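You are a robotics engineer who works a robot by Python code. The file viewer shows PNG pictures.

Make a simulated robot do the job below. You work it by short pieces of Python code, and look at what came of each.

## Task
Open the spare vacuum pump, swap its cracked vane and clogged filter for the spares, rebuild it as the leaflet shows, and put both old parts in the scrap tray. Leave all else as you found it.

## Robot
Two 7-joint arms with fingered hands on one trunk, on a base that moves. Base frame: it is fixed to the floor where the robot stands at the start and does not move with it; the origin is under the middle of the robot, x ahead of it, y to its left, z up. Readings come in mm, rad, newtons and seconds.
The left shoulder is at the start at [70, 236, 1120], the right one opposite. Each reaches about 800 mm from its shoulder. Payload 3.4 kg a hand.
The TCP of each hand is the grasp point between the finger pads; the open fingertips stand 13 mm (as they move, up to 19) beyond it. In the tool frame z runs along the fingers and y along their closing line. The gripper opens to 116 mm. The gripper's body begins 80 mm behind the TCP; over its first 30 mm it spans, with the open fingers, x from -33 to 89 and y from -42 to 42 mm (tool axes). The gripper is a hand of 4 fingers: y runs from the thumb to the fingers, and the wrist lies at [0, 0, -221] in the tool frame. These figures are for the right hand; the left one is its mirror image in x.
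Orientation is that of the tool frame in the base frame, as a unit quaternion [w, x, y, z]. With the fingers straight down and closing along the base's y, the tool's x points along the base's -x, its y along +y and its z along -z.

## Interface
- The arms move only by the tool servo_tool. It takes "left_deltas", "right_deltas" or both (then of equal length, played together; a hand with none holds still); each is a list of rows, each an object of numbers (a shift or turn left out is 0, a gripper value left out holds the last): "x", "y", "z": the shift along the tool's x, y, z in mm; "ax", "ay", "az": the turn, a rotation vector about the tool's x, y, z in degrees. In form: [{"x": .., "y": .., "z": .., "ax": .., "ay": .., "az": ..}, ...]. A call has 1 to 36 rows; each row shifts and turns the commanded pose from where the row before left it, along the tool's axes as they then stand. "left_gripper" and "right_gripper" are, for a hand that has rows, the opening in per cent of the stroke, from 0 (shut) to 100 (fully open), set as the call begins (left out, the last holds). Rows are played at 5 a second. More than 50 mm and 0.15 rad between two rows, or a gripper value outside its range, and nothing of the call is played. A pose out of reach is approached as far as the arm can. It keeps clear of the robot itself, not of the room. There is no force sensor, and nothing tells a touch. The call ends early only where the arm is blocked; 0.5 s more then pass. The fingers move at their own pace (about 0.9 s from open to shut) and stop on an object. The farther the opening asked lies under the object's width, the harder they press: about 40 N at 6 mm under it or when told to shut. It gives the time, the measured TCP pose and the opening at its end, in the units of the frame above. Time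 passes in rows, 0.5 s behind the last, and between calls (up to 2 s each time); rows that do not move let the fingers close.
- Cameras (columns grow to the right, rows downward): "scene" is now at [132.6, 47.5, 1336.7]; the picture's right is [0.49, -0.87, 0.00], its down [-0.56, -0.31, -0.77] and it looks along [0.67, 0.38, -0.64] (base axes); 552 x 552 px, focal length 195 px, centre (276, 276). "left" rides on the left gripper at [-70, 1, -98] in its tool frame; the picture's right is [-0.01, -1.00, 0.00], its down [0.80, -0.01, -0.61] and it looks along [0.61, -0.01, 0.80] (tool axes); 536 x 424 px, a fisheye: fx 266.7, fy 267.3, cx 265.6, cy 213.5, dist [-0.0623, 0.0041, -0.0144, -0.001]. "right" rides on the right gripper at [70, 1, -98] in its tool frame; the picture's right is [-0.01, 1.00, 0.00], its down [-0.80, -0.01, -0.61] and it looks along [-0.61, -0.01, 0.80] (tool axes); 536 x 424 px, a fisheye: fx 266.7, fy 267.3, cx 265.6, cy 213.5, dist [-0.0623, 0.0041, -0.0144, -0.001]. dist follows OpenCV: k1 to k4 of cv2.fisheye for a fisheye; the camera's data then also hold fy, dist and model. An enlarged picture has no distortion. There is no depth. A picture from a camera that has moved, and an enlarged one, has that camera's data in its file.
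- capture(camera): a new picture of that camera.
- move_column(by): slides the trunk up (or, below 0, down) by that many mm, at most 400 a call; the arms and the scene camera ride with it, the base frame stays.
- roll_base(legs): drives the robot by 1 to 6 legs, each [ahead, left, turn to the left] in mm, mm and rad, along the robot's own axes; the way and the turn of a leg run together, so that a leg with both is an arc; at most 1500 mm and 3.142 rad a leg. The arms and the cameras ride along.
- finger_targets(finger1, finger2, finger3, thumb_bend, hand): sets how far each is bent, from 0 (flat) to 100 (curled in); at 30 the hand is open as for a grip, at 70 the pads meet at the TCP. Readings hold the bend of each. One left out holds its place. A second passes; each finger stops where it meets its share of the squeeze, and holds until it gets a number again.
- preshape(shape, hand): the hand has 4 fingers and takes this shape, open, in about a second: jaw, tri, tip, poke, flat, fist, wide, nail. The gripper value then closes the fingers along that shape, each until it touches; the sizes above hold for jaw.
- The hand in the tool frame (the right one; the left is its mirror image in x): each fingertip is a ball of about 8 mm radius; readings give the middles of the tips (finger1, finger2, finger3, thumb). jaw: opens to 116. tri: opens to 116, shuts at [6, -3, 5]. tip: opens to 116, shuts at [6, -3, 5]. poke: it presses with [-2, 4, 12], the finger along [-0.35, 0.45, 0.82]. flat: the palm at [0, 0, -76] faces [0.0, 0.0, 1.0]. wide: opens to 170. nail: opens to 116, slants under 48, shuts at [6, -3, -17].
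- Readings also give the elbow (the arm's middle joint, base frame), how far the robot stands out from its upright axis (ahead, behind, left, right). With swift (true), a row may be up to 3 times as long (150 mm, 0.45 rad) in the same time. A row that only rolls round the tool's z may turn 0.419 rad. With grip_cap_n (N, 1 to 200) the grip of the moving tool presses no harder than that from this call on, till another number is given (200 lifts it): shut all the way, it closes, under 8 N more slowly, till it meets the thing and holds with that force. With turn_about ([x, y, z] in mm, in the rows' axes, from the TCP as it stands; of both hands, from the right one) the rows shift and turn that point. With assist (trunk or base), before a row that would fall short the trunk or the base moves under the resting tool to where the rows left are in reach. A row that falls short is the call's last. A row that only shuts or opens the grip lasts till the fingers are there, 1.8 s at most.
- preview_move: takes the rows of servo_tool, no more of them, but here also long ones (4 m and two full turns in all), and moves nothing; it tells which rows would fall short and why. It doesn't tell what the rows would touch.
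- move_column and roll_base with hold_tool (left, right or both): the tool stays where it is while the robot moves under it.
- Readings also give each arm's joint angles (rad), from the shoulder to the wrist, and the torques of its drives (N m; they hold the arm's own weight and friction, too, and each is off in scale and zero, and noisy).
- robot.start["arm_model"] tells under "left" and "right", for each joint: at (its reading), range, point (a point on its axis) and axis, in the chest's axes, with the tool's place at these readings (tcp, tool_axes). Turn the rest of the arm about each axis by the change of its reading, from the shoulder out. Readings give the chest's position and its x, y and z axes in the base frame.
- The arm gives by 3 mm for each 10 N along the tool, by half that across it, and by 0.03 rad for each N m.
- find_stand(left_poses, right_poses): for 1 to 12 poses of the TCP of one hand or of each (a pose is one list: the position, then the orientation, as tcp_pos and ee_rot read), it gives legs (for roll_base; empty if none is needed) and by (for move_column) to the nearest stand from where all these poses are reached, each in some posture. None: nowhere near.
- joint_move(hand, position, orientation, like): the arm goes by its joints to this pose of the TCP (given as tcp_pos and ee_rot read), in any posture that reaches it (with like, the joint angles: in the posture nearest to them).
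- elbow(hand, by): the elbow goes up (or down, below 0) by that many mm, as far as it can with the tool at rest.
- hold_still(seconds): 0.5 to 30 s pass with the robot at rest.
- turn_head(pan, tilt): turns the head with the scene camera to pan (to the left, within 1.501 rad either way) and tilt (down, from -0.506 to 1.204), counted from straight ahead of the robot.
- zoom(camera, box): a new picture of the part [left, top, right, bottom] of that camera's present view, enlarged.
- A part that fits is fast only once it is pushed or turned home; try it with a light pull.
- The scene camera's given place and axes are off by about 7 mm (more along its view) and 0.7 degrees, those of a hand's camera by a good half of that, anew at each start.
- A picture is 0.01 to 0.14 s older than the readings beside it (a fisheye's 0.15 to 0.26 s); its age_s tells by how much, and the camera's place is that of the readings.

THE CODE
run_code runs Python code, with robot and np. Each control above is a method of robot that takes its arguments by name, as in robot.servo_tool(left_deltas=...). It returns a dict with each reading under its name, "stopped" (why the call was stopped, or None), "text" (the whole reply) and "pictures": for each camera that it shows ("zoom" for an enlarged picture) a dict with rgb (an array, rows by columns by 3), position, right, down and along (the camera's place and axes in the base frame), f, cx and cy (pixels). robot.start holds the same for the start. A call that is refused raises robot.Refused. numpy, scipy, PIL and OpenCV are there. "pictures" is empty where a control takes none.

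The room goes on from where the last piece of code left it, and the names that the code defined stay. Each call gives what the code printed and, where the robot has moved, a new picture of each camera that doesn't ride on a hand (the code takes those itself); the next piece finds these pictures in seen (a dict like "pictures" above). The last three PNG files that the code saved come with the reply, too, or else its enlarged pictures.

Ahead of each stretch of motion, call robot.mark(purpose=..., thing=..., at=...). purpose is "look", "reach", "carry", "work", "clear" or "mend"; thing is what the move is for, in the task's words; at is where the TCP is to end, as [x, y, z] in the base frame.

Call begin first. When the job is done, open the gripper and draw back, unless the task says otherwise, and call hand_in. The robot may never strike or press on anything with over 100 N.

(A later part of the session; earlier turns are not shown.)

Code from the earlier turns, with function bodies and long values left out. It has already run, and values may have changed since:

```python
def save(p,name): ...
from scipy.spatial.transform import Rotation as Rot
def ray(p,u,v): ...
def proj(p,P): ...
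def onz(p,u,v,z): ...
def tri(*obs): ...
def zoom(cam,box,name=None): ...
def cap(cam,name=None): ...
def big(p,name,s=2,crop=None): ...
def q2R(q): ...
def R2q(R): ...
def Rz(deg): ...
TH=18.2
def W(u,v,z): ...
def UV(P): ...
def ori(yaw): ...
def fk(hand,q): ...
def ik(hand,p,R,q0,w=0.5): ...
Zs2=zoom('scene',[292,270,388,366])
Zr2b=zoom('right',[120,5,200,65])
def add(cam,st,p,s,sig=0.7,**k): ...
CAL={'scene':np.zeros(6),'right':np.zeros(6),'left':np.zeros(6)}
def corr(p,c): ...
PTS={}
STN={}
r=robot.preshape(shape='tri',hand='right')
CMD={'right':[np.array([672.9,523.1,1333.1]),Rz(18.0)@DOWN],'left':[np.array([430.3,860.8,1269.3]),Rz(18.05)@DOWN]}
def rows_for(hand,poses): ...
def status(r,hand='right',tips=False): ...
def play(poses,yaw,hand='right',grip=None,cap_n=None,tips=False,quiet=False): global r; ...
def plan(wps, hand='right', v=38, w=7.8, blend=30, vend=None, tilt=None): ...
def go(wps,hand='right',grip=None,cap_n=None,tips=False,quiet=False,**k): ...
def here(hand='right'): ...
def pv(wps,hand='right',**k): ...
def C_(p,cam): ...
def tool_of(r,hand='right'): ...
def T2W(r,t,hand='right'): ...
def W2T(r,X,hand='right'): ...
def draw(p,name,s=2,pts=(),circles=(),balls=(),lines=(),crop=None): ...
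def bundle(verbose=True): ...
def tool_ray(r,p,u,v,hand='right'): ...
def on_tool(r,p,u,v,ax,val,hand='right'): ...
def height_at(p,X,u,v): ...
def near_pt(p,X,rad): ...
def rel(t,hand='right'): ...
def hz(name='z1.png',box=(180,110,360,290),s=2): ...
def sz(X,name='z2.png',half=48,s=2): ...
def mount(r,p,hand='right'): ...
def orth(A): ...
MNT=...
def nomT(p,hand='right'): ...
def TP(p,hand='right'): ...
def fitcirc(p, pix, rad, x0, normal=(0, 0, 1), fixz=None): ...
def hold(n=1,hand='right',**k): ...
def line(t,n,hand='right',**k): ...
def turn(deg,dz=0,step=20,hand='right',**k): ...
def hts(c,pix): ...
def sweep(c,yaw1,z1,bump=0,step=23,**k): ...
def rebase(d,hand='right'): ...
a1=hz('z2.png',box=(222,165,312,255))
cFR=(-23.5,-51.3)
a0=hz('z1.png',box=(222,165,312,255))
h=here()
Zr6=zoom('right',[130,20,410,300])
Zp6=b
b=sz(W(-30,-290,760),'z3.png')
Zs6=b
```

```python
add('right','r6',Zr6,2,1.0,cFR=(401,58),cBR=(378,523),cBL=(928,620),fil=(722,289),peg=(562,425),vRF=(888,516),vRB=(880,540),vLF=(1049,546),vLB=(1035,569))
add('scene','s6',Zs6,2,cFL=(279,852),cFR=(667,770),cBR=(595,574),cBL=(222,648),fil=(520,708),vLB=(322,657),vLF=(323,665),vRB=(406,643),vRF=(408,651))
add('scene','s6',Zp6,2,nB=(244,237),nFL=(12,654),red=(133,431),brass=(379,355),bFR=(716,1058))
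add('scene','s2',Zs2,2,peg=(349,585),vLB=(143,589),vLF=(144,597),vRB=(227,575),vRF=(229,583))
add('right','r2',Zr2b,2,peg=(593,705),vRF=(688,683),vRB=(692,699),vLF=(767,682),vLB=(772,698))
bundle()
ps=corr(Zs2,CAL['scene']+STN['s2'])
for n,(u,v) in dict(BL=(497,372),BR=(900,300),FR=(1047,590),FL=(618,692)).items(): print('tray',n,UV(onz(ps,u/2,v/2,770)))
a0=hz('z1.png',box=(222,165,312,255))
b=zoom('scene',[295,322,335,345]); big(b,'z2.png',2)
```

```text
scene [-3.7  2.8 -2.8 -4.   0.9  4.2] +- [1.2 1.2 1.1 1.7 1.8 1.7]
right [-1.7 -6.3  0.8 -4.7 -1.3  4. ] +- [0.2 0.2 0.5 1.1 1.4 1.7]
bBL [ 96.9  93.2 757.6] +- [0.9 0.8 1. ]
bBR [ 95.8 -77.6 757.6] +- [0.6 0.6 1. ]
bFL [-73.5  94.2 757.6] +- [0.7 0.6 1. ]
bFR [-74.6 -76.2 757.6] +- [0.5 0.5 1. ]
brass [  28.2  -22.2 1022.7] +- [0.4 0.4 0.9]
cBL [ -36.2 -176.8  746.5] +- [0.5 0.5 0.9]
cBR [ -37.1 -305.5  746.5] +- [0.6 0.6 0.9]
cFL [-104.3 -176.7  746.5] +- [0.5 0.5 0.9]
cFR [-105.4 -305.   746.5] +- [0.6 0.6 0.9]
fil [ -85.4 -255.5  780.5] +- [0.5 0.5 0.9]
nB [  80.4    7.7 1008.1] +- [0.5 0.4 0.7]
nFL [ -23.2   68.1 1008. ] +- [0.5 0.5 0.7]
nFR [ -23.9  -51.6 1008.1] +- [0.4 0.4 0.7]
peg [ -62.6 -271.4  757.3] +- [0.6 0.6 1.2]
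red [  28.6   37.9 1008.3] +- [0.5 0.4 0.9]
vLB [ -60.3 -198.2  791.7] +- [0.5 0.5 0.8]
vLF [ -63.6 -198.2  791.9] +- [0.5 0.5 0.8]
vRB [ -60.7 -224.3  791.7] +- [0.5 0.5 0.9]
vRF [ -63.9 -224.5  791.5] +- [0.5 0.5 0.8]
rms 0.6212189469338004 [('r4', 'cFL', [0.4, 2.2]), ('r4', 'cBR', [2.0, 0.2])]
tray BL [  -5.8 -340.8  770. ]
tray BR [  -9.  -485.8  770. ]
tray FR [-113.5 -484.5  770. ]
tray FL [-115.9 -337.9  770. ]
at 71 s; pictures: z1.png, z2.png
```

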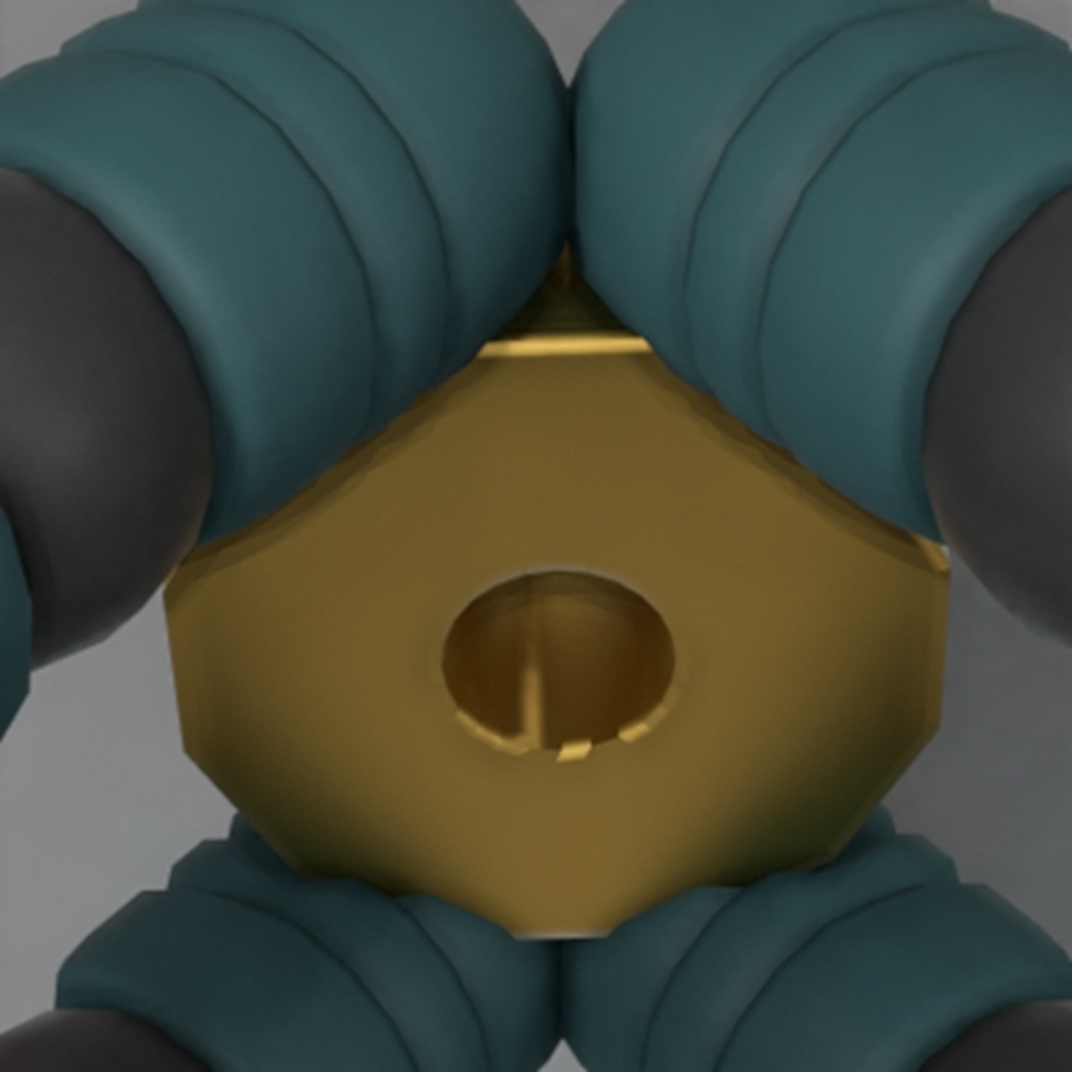

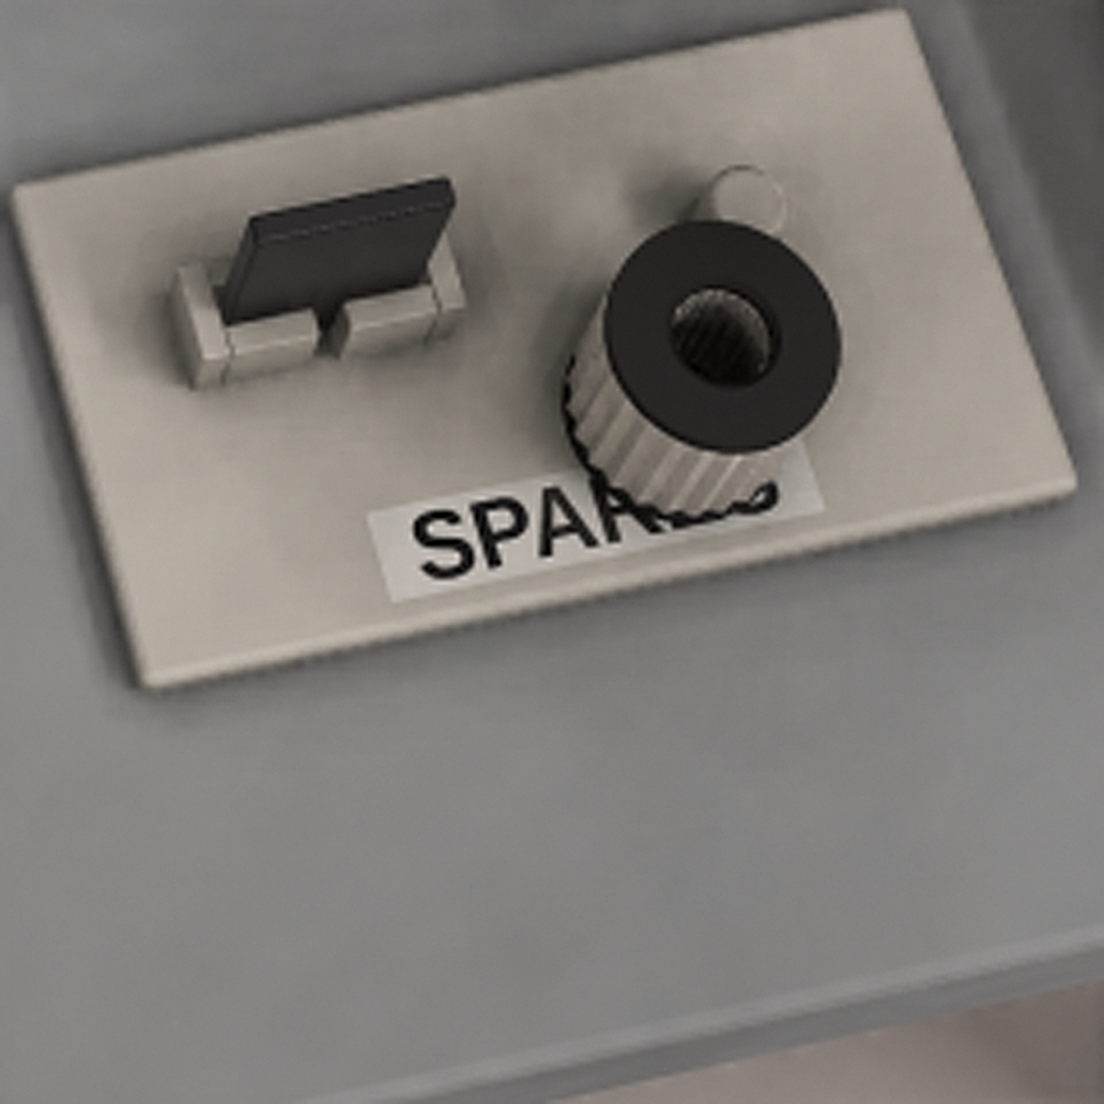

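```python
go([(-8,-270,768,0),(-8,-270,759.6,0)],v=12,blend=3)
a0=hz('z3.png',box=(222,165,312,255))
robot.mark(purpose='clear',thing='front right nut of the pump',at=W(-8,-270,800).tolist())
hold(1,grip=16,cap_n=8)
a1=hz('z2.png',box=(222,165,312,255))
NUT={'FR':(-8,-270)}
robot.mark(purpose='reach',thing='front left nut of the pump',at=PTS['nFL'].tolist())
go([(-8,-270,830,-8),(-15,-190,1075,-75),(-23.5,68,1075,-150),(-23.5,68,1035,-165)],blend=[40,90,30])
Zr7=hz('z1.png',box=(200,130,335,265))
```

```text
t 72.1 right cmd [  -8.  -270.   759.6] yaw 0.0 meas-cmd [ 0.2 -1.1 -1.1] rot [-0.17, 0.38, 0.33] w 2.2 stop None
   q [1.265, 0.782, -2.154, 1.686, 1.166, -0.836, -0.45] tq [9.77, 0.42, 4.61, 0.89, -0.19, 0.13, -0.04]
t 73.5 right cmd [  -8.  -270.   759.6] yaw 0.0 meas-cmd [ 0.1 -1.1 -1.1] rot [-0.17, 0.38, 0.33] w 18.9 stop None
   q [1.265, 0.782, -2.154, 1.688, 1.166, -0.838, -0.45] tq [10.34, 0.79, 4.34, 0.75, -0.09, 0.17, -0.11]
t 78.9 right cmd [ -23.5   68.  1035. ] yaw -165.0 meas-cmd [ 0.   2.4 -3.9] rot [0.12, 0.11, 0.26] w 18.9 stop None
   q [1.763, -0.079, -1.792, 1.536, 1.777, -1.342, 2.873] tq [10.93, 1.31, 5.61, -1.12, -0.23, 0.27, -0.04]
at 79 s; pictures: scene, z3.png, z2.png, z1.png
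```

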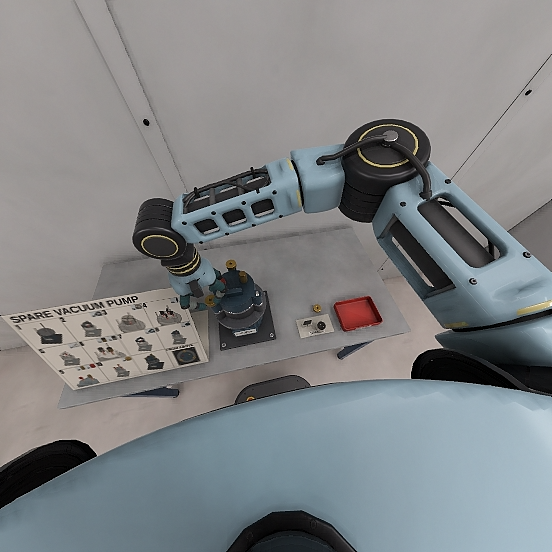

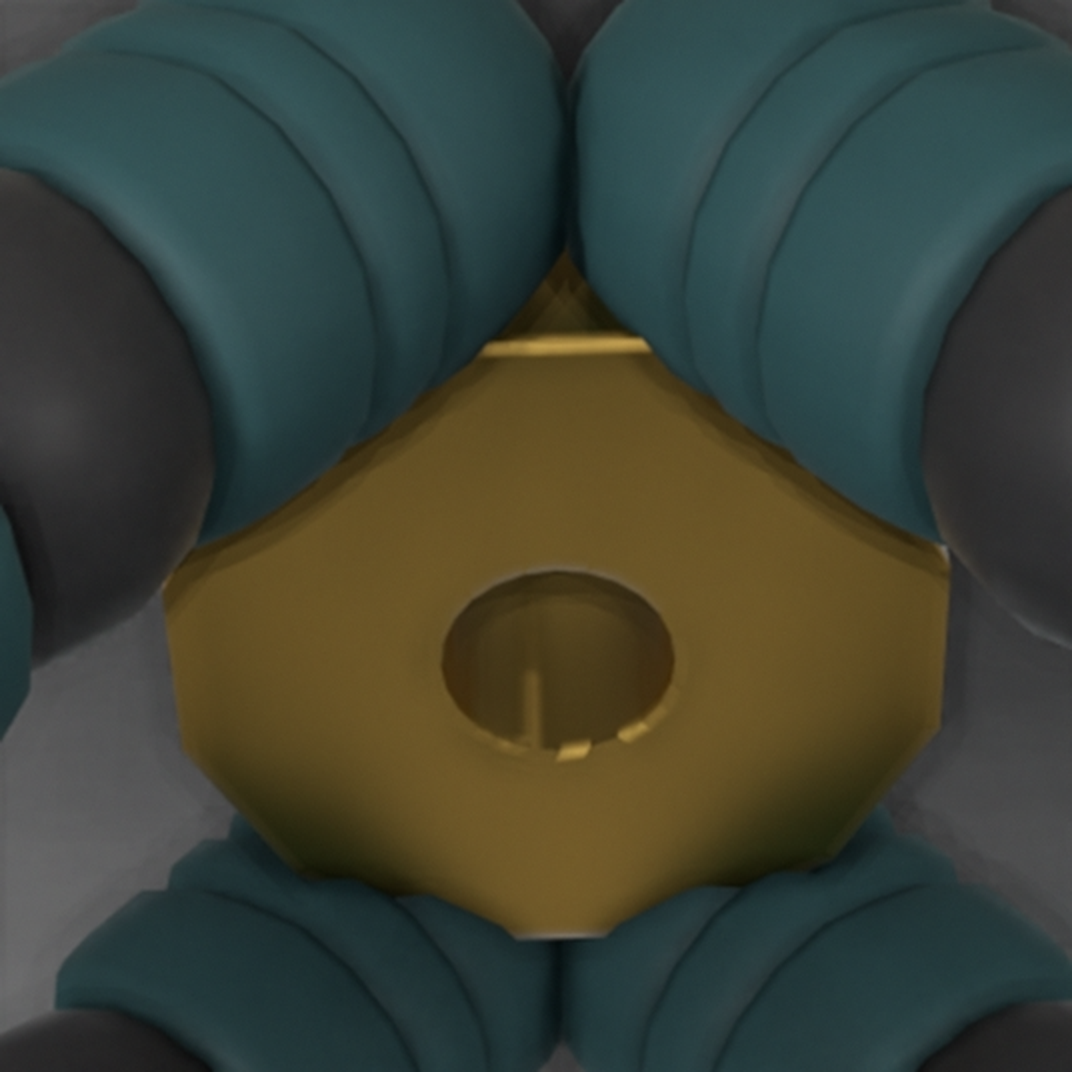

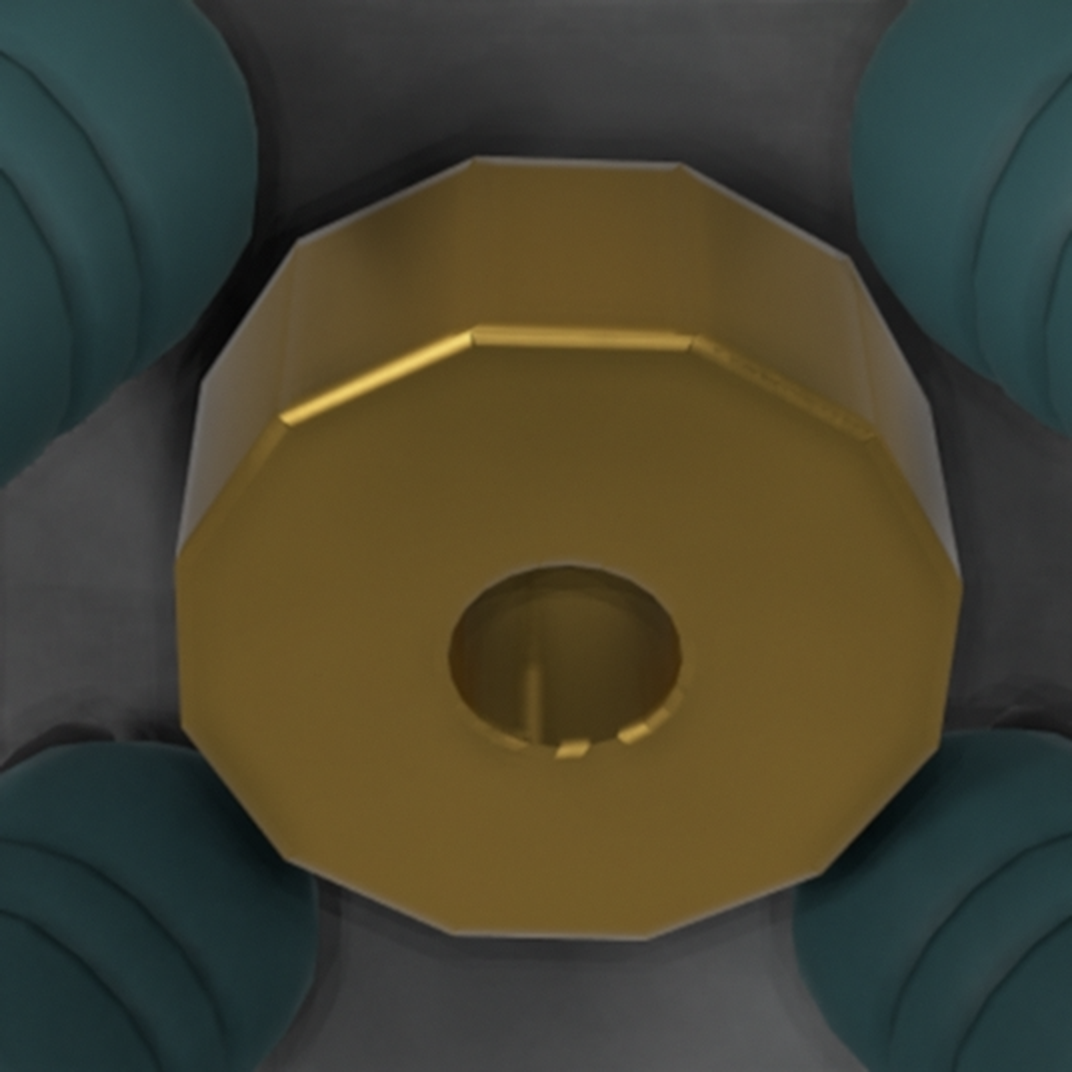

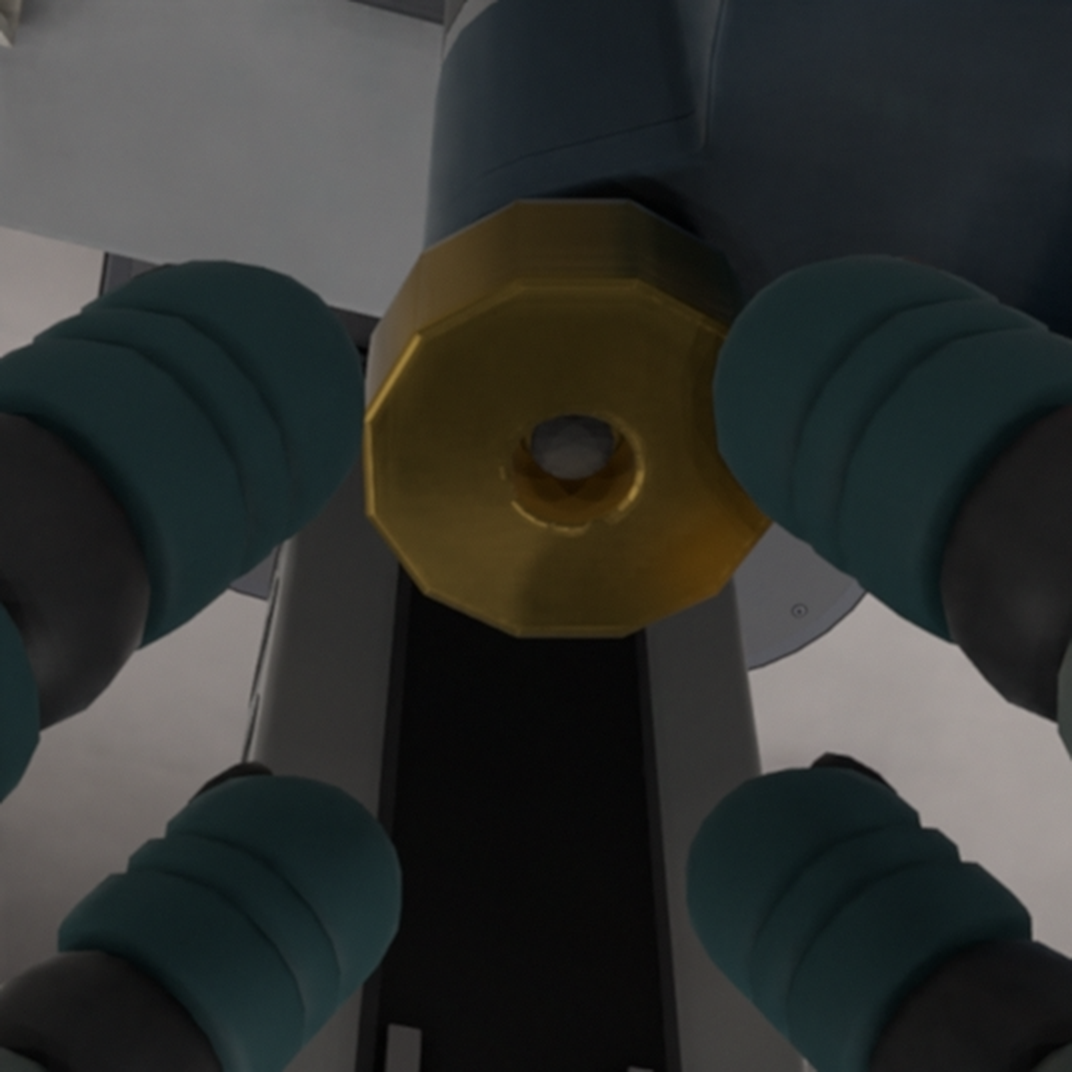

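```python
c,e=fitcirc(TP(Zr7),np.array([(364,421),(366,513),(421,594),(518,639),(631,638),(724,590),(519,279),(638,279)])/2,15,[0,0,25]); print(c,e)
REF=np.array([1.0,0.2,-3.0])
t=rel(c-REF); print(t)
# the command frame has drifted: take the nut itself as the reference
off=UV(PTS['nFL'])+[0,0,-2.0]-t[:3]; print('rebase',off); rebase(off)
t=rel(c-REF); cFL=tuple(t[:2]); z0=t[2]
go([t+[0,0,12,0],t],v=10,blend=3)
a0=hz('z2.png',box=(222,165,312,255))
robot.mark(purpose='work',thing='front left nut of the pump',at=PTS['nFL'].tolist())
hold(1,grip=0,cap_n=8,tips=True)
sweep(cFL,165,z0+1.4,tips=True)
a1=hz('z1.png',box=(222,165,312,255))
```

```text
[ 1.8  2.5 23.1] [-0.1 -0.   0.1  0.   0.1 -0.1  0.   0. ]
[ -22.1   66.  1008.9 -165. ]
rebase [-1.   2.1 -2.8]
t 80.1 right cmd [ -23.2   68.1 1006. ] yaw -165.0 meas-cmd [-0.1 -2.5 -0. ] rot [0.12, 0.11, 0.26] w 18.9 stop None
   q [1.721, -0.079, -1.831, 1.534, 1.737, -1.306, 2.873] tq [11.27, -0.77, 5.68, -1.09, -0.12, 0.28, -0.11]
t 81.4 right cmd [ -23.2   68.1 1006. ] yaw -165.0 meas-cmd [ 0.1 -2.2 -0.3] rot [0.12, 0.11, 0.41] w 0.5 stop None
   q [1.721, -0.077, -1.831, 1.534, 1.737, -1.304, 2.873] tq [11.51, 0.57, 6.04, -1.07, -0.07, -0.15, -0.08]
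   tips [[19.0, 8.6, 3.7], [-19.4, 6.7, 3.3], [-19.4, -8.6, 4.1], [18.8, -8.2, 4.2]] [69.0, 71.0, 69.0, 70.0]
t 85.3 right cmd [ -23.2   68.1 1007.4] yaw 165.0 meas-cmd [-0.3 -2.2 -1.3] rot [-0.15, 0.28, 0.35] w 1.3 stop None
   q [1.587, -0.054, -1.721, 1.529, 1.597, -1.422, -2.88] tq [11.77, 1.52, 5.0, -0.87, -0.25, -0.92, -0.12]
   tips [[19.0, 8.6, 3.7], [-19.6, 6.6, 2.9], [-19.4, -8.6, 4.1], [20.3, -6.3, 4.2]] [70.0, 71.0, 70.0, 71.0]
at 85 s; pictures: scene, z2.png, z1.png
```

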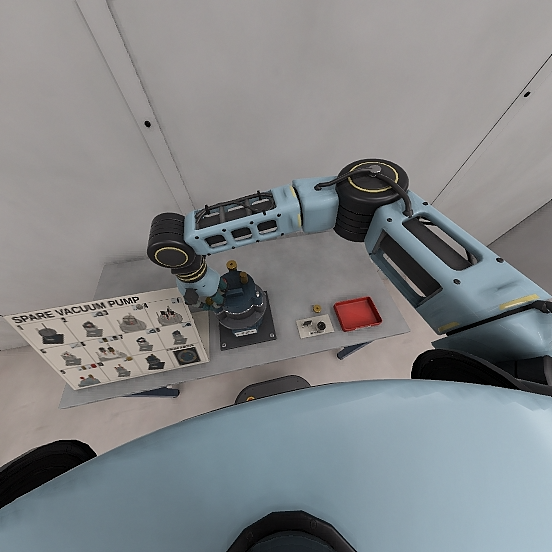

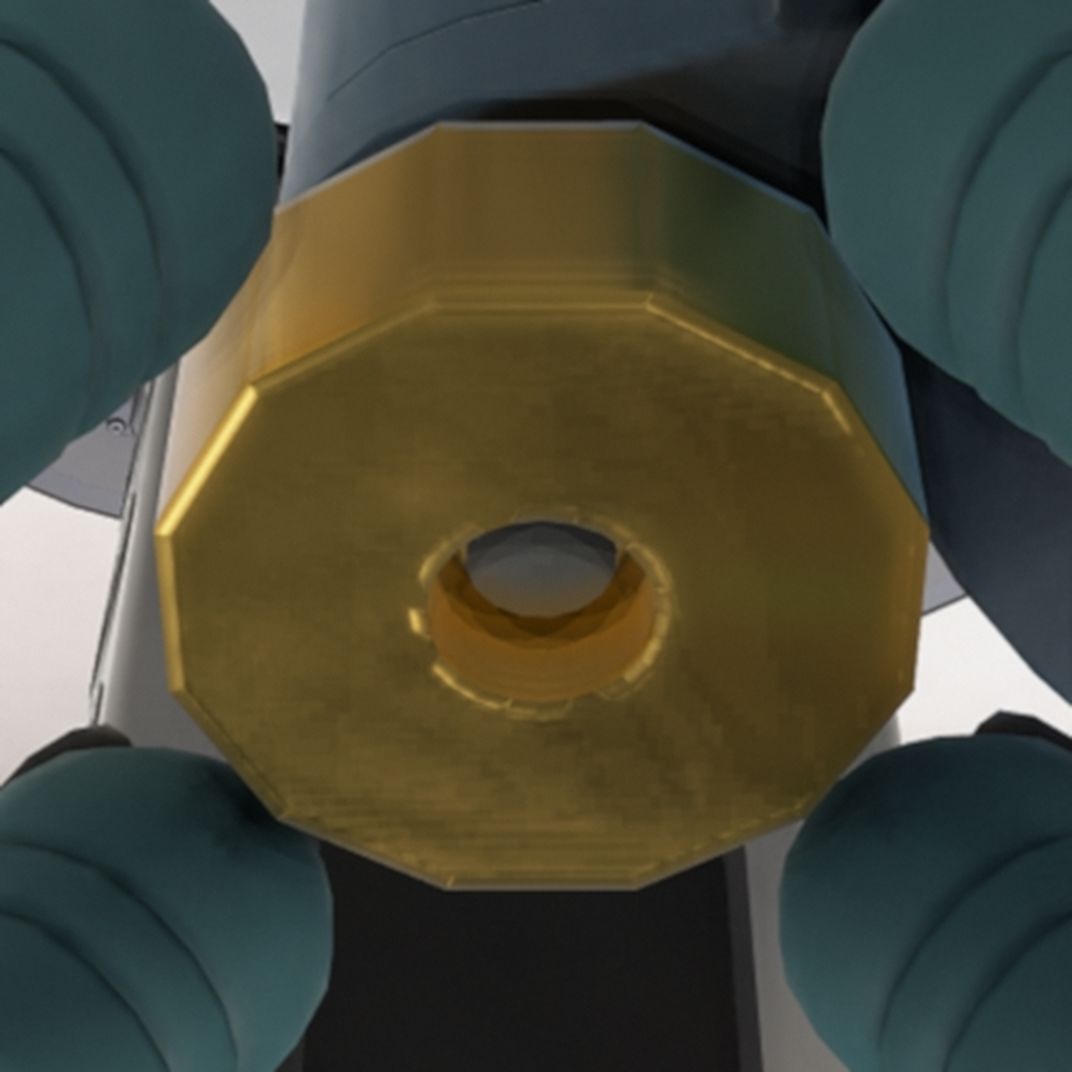

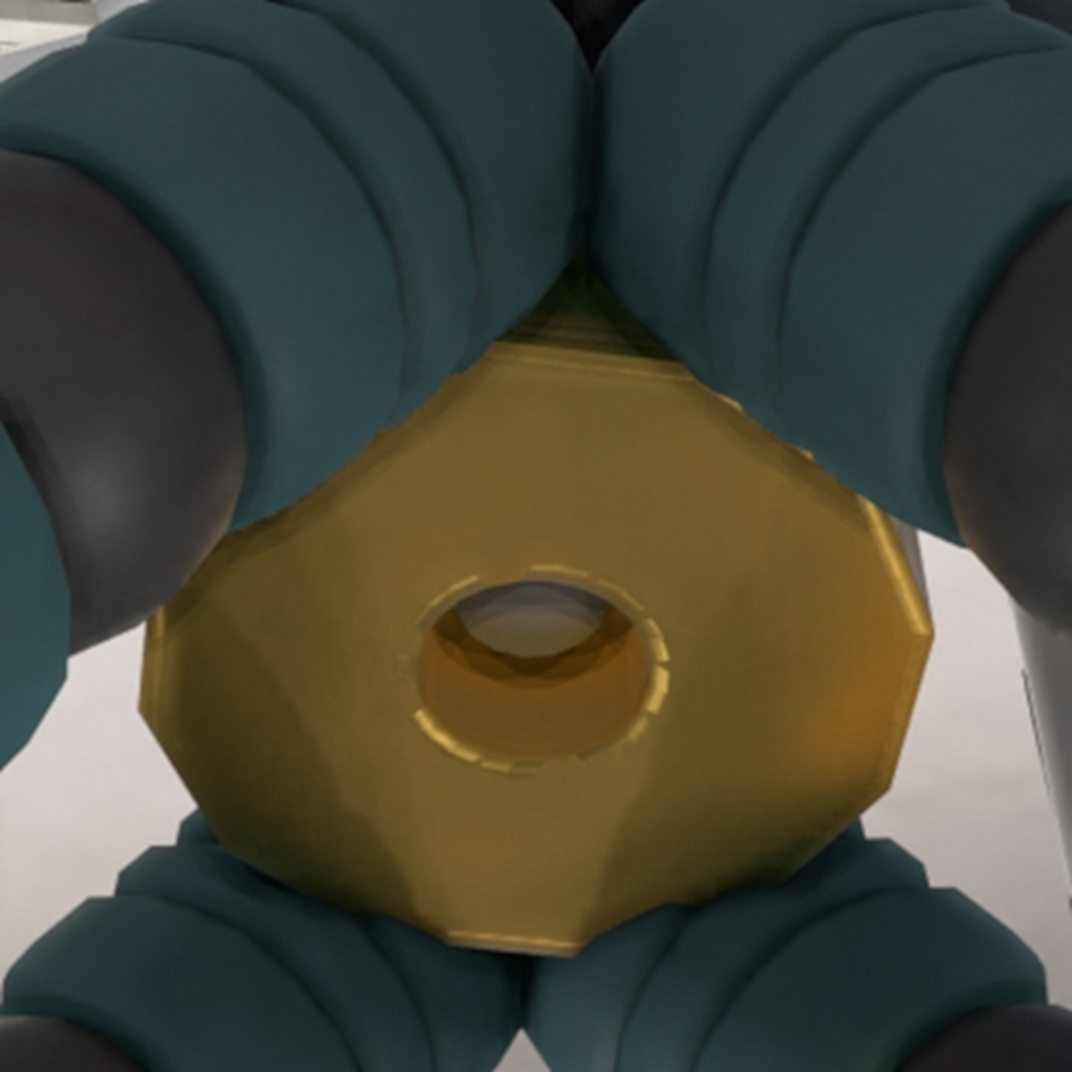

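```python
def unscrew(c,z,lift=1.4,y0=-165,y1=165,quiet=True):
    sweep(c,y0,z,bump=2,grip=16,quiet=quiet)
    hold(1,grip=0,cap_n=8,quiet=quiet)
    sweep(c,y1,z+lift,tips=True)
cFL=(cFL[0],cFL[1]+0.8)
unscrew(cFL,z0+1.8); a1=hz('z1.png',box=(222,165,312,255),s=1)
unscrew(cFL,z0+3.2); a1=hz('z2.png',box=(222,165,312,255),s=1)
unscrew(cFL,z0+4.6,lift=4); a1=hz('z3.png',box=(222,165,312,255),s=2)
```

```text
t 95.0 right cmd [ -23.2   68.9 1009.2] yaw 165.0 meas-cmd [ 1.9 -2.7 -1.8] rot [-0.19, 0.18, 0.35] w 6.4 stop None
   q [1.6, -0.056, -1.721, 1.529, 1.609, -1.422, -2.878] tq [12.63, 0.96, 6.85, -1.42, -0.52, -0.39, -0.15]
   tips [[19.1, 8.6, 4.3], [-19.5, 6.9, 4.2], [-19.7, -8.8, 3.6], [18.9, -9.3, 3.3]] [70.0, 71.0, 70.0, 68.0]
t 103.8 right cmd [ -23.2   68.9 1010.6] yaw 165.0 meas-cmd [ 0.8 -3.7  0.1] rot [-0.41, 0.24, 0.35] w 3.7 stop None
   q [1.588, -0.058, -1.714, 1.525, 1.597, -1.433, -2.88] tq [12.23, 0.28, 7.03, -1.96, -1.06, 0.27, -0.11]
   tips [[18.7, 6.7, 5.6], [-19.3, 4.9, 4.4], [-19.6, -8.4, 5.3], [18.7, -10.6, 4.3]] [70.0, 71.0, 70.0, 67.0]
t 112.9 right cmd [ -23.2   68.9 1014.6] yaw 165.0 meas-cmd [ 1.2 -2.3 -1. ] rot [-0.08, 0.14, 0.47] w 4.8 stop None
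   q [1.607, -0.054, -1.71, 1.532, 1.616, -1.429, -2.878] tq [14.45, 0.4, 9.47, -1.59, -0.71, 0.39, -0.15]
   tips [[19.0, 7.0, 3.0], [-18.9, 8.2, 3.8], [-19.1, -8.6, 4.2], [19.0, -7.9, 3.1]] [71.0, 71.0, 70.0, 69.0]
at 113 s; pictures: scene, z1.png, z2.png, z3.png
```

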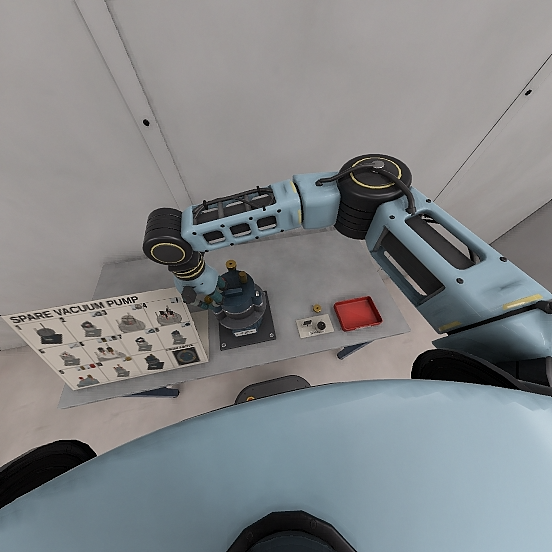

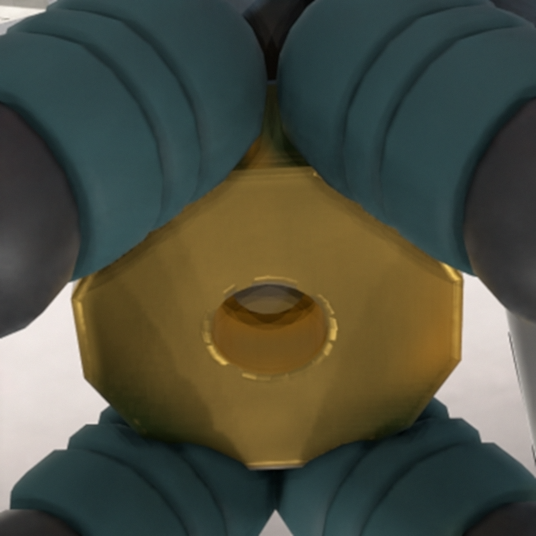

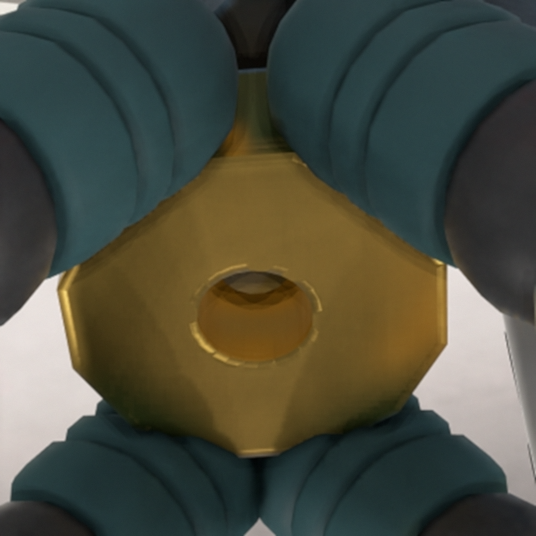

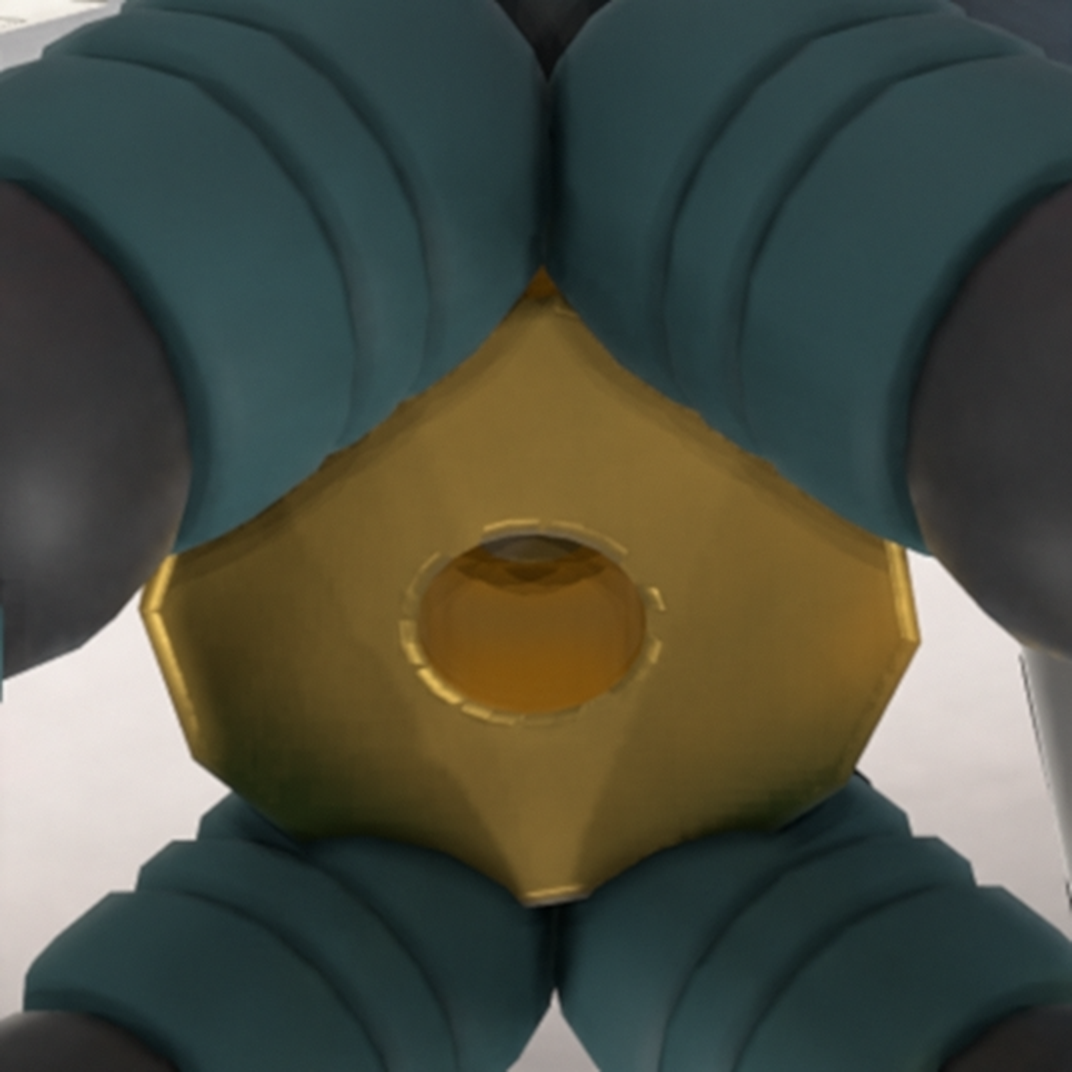

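```python
cFL=(cFL[0]-0.3,cFL[1]+0.9)
unscrew(cFL,z0+5.2,lift=4,y0=-45); a1=hz('z3.png',box=(222,165,312,255),s=2)
```

```text
t 120.0 right cmd [ -23.5   69.8 1015.2] yaw 165.0 meas-cmd [ 3.  -2.8 -1.6] rot [-0.08, 0.14, 0.12] w 0.1 stop None
   q [1.587, -0.051, -1.698, 1.534, 1.592, -1.442, -2.871] tq [14.71, -0.29, 9.04, -0.5, -0.03, -0.35, -0.17]
   tips [[18.8, 9.4, 4.6], [-19.3, 9.0, 4.1], [-19.3, -9.6, 4.5], [19.9, -3.5, 3.8]] [70.0, 70.0, 69.0, 70.0]
at 120 s; pictures: scene, z3.png
```

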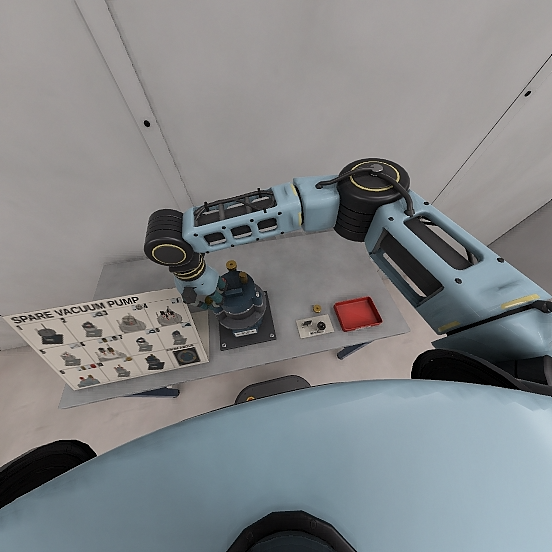

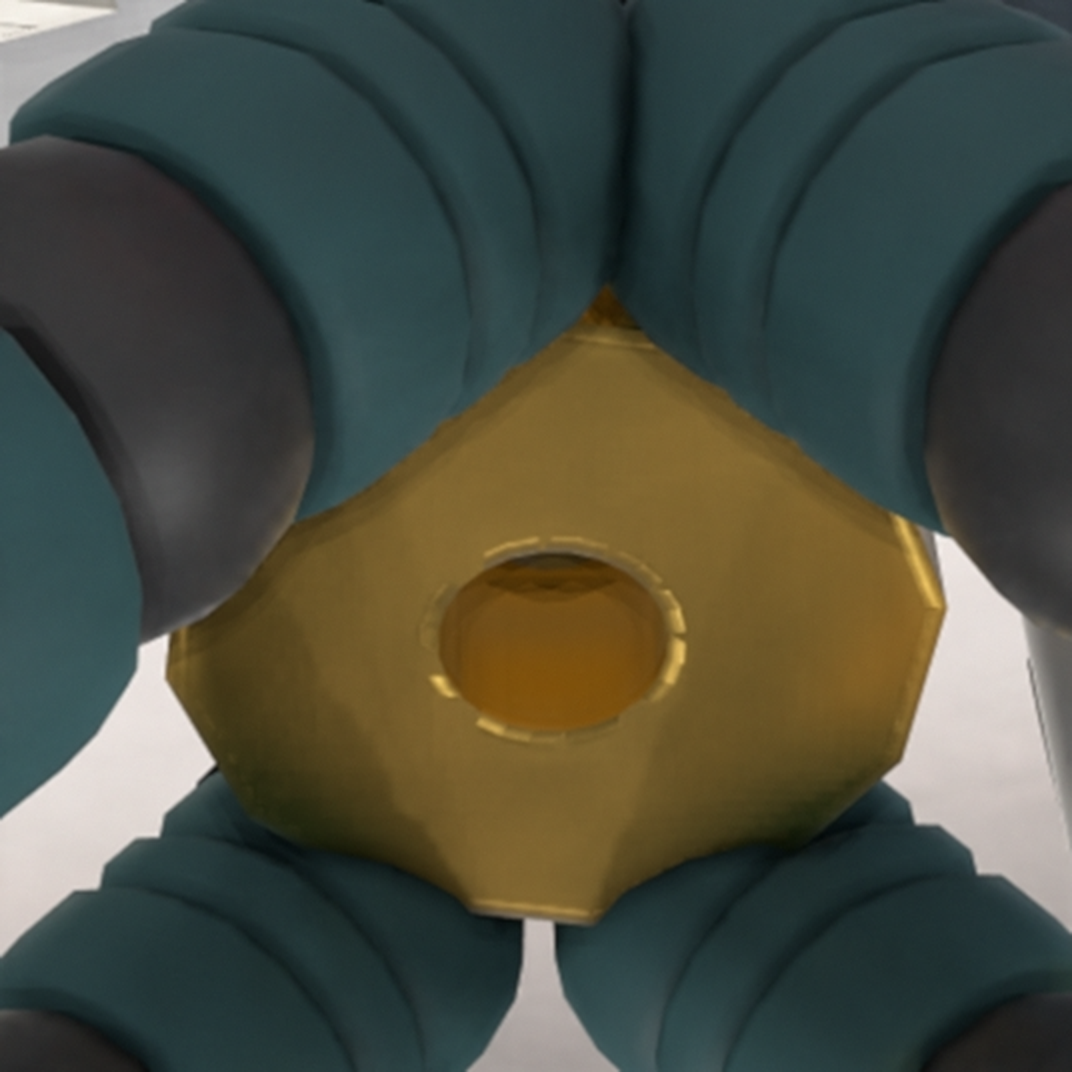

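```python
unscrew(cFL,z0+5.8,lift=4,y0=15); a1=hz('z3.png',box=(222,165,312,255),s=2)
```

```text
t 125.8 right cmd [ -23.5   69.8 1015.8] yaw 165.0 meas-cmd [ 2.  -3.4  1.2] rot [-0.44, 0.13, 0.12] w 3.2 stop None
   q [1.602, -0.058, -1.693, 1.527, 1.607, -1.454, -2.876] tq [11.07, -0.28, 6.31, -0.47, -0.2, 0.19, -0.23]
   tips [[19.7, 8.5, 3.4], [-19.2, 7.7, 3.1], [-20.2, -7.5, 3.3], [20.2, -6.4, 3.4]] [70.0, 71.0, 70.0, 73.0]
at 126 s; pictures: scene, z3.png
```

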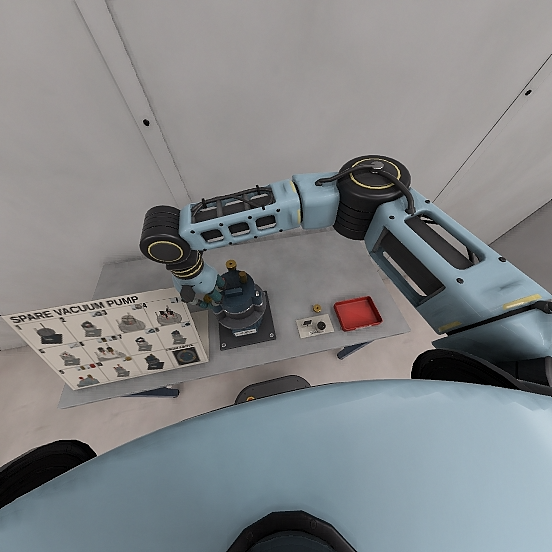

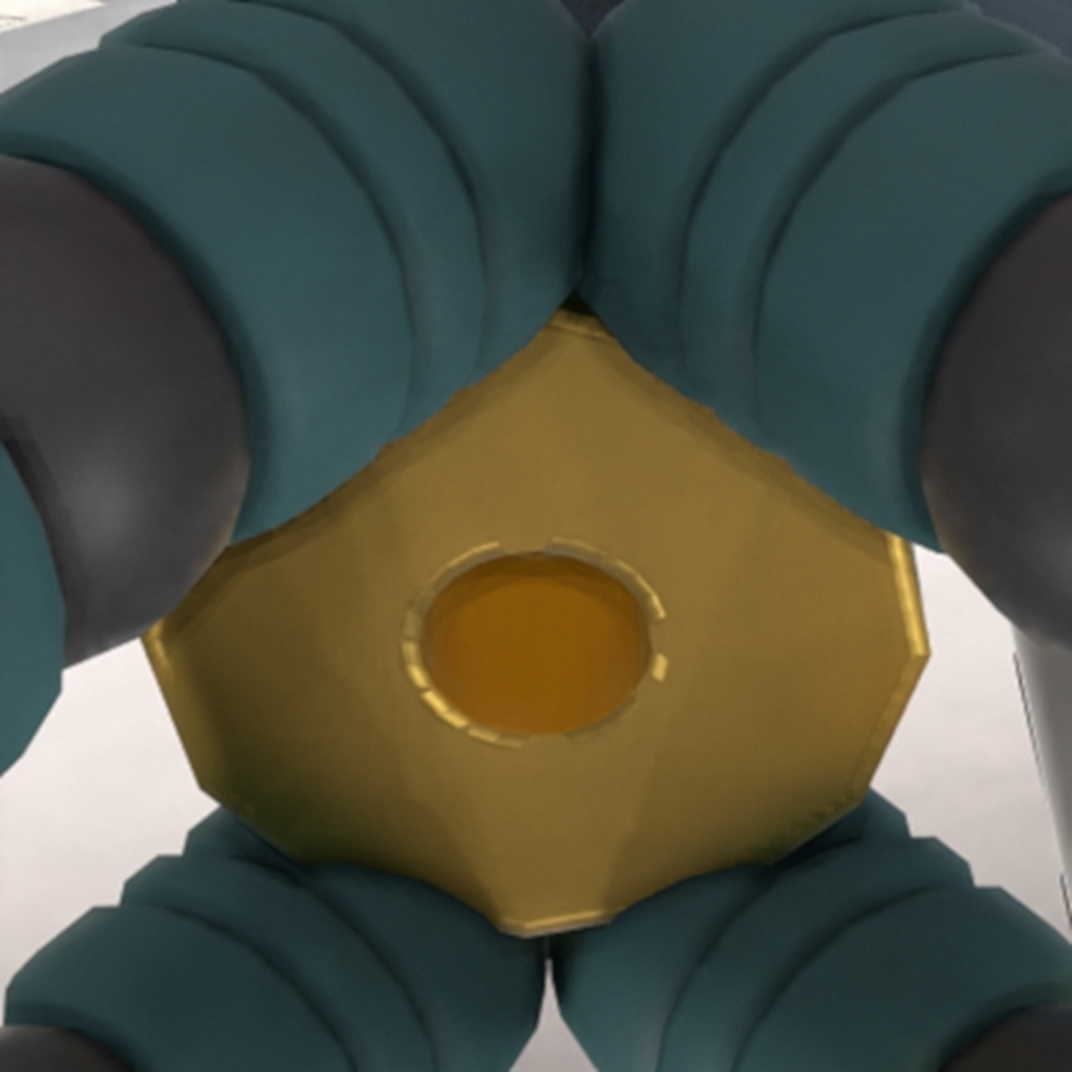

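```python
def meas_pose(hand='right'):
    P1,R1=tool_of(r,hand); p=cap(hand)
    A=orth(np.array([p['right'],p['down'],p['along']]).T); R2=A@MNT[hand][1].T
    Rm=orth(R1+R2); P2=p['position']-Rm@MNT[hand][0]
    return (P1+P2)/2,Rm
ROTLOG=[]
def sync(g=0.7,hand='right'):
    P,R=meas_pose(hand); d=P-CMD[hand][0]; CMD[hand][0]=CMD[hand][0]+g*d
    e=Rz(-TH)@np.degrees(Rot.from_matrix(R@CMD[hand][1].T).as_rotvec()); ROTLOG.append(e)
    print('   sync',Rz(-TH)@d,np.round(e,2).tolist())
sync()
robot.mark(purpose='carry',thing='front left nut of the pump',at=W(-8,-215,758).tolist())
h=here()
go([h+[0,0,55,0],(-15,-160,1070,80),(-8,-215,900,25),(-8,-215,772,0)],blend=[25,70,60])
sync()
go([(-8,-215,757.8,0)],v=7)
a0=hz('z3.png',box=(222,165,312,255),s=1)
robot.mark(purpose='clear',thing='front left nut of the pump',at=W(-8,-215,800).tolist())
hold(1,grip=16,cap_n=8)
a1=hz('z2.png',box=(222,165,312,255),s=1)
NUT['FL']=(-8,-215)
robot.mark(purpose='reach',thing='back nut of the pump',at=PTS['nB'].tolist())
go([(-8,-215,830,-8),(30,-175,1075,-85),(80.4,7.7,1075,-160),(80.4,7.7,1035,-175)],blend=[40,80,30])
sync()
Zr8=hz('z1.png',box=(200,130,335,265))
```

```text
sync [ 1.8 -2.4  1. ] [-0.35, 0.18, 0.15]
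t 131.4 right cmd [  -8. -215.  772.] yaw 0.0 meas-cmd [-0.1 -1.3  3.1] rot [-0.1, 0.13, 0.22] w 2.7 stop None
   q [1.19, 0.714, -2.0, 1.728, 1.107, -0.981, -0.356] tq [9.72, 0.47, 5.14, 1.47, 0.02, 0.13, -0.08]
   sync [ 0.  -1.1  2.9] [-0.14, 0.08, 0.2]
t 133.2 right cmd [  -8.  -215.   757.8] yaw 0.0 meas-cmd [ 1.3 -0.6  1. ] rot [0.02, 0.11, 0.33] w 2.7 stop None
   q [1.155, 0.684, -2.0, 1.667, 1.098, -0.949, -0.368] tq [9.84, -0.72, 5.21, 1.24, -0.13, 0.16, -0.09]
t 134.7 right cmd [  -8.  -215.   757.8] yaw 0.0 meas-cmd [ 1.1 -0.6  0.7] rot [0.02, 0.11, 0.33] w 17.2 stop None
   q [1.154, 0.682, -2.0, 1.667, 1.098, -0.949, -0.368] tq [10.02, -0.49, 5.14, 0.93, -0.09, 0.23, -0.05]
t 140.9 right cmd [  80.4    7.7 1035. ] yaw -175.0 meas-cmd [ 2.5 -0.3 -1.4] rot [-0.01, -0.11, 0.23] w 17.8 stop None
   q [1.581, 0.08, -1.62, 1.325, 1.588, -1.524, 2.721] tq [13.41, -0.7, 5.88, -0.14, -0.14, 0.19, -0.07]
   sync [ 1.9 -0.2 -1.7] [0.02, -0.14, 0.23]
at 141 s; pictures: scene, z3.png, z2.png, z1.png
```

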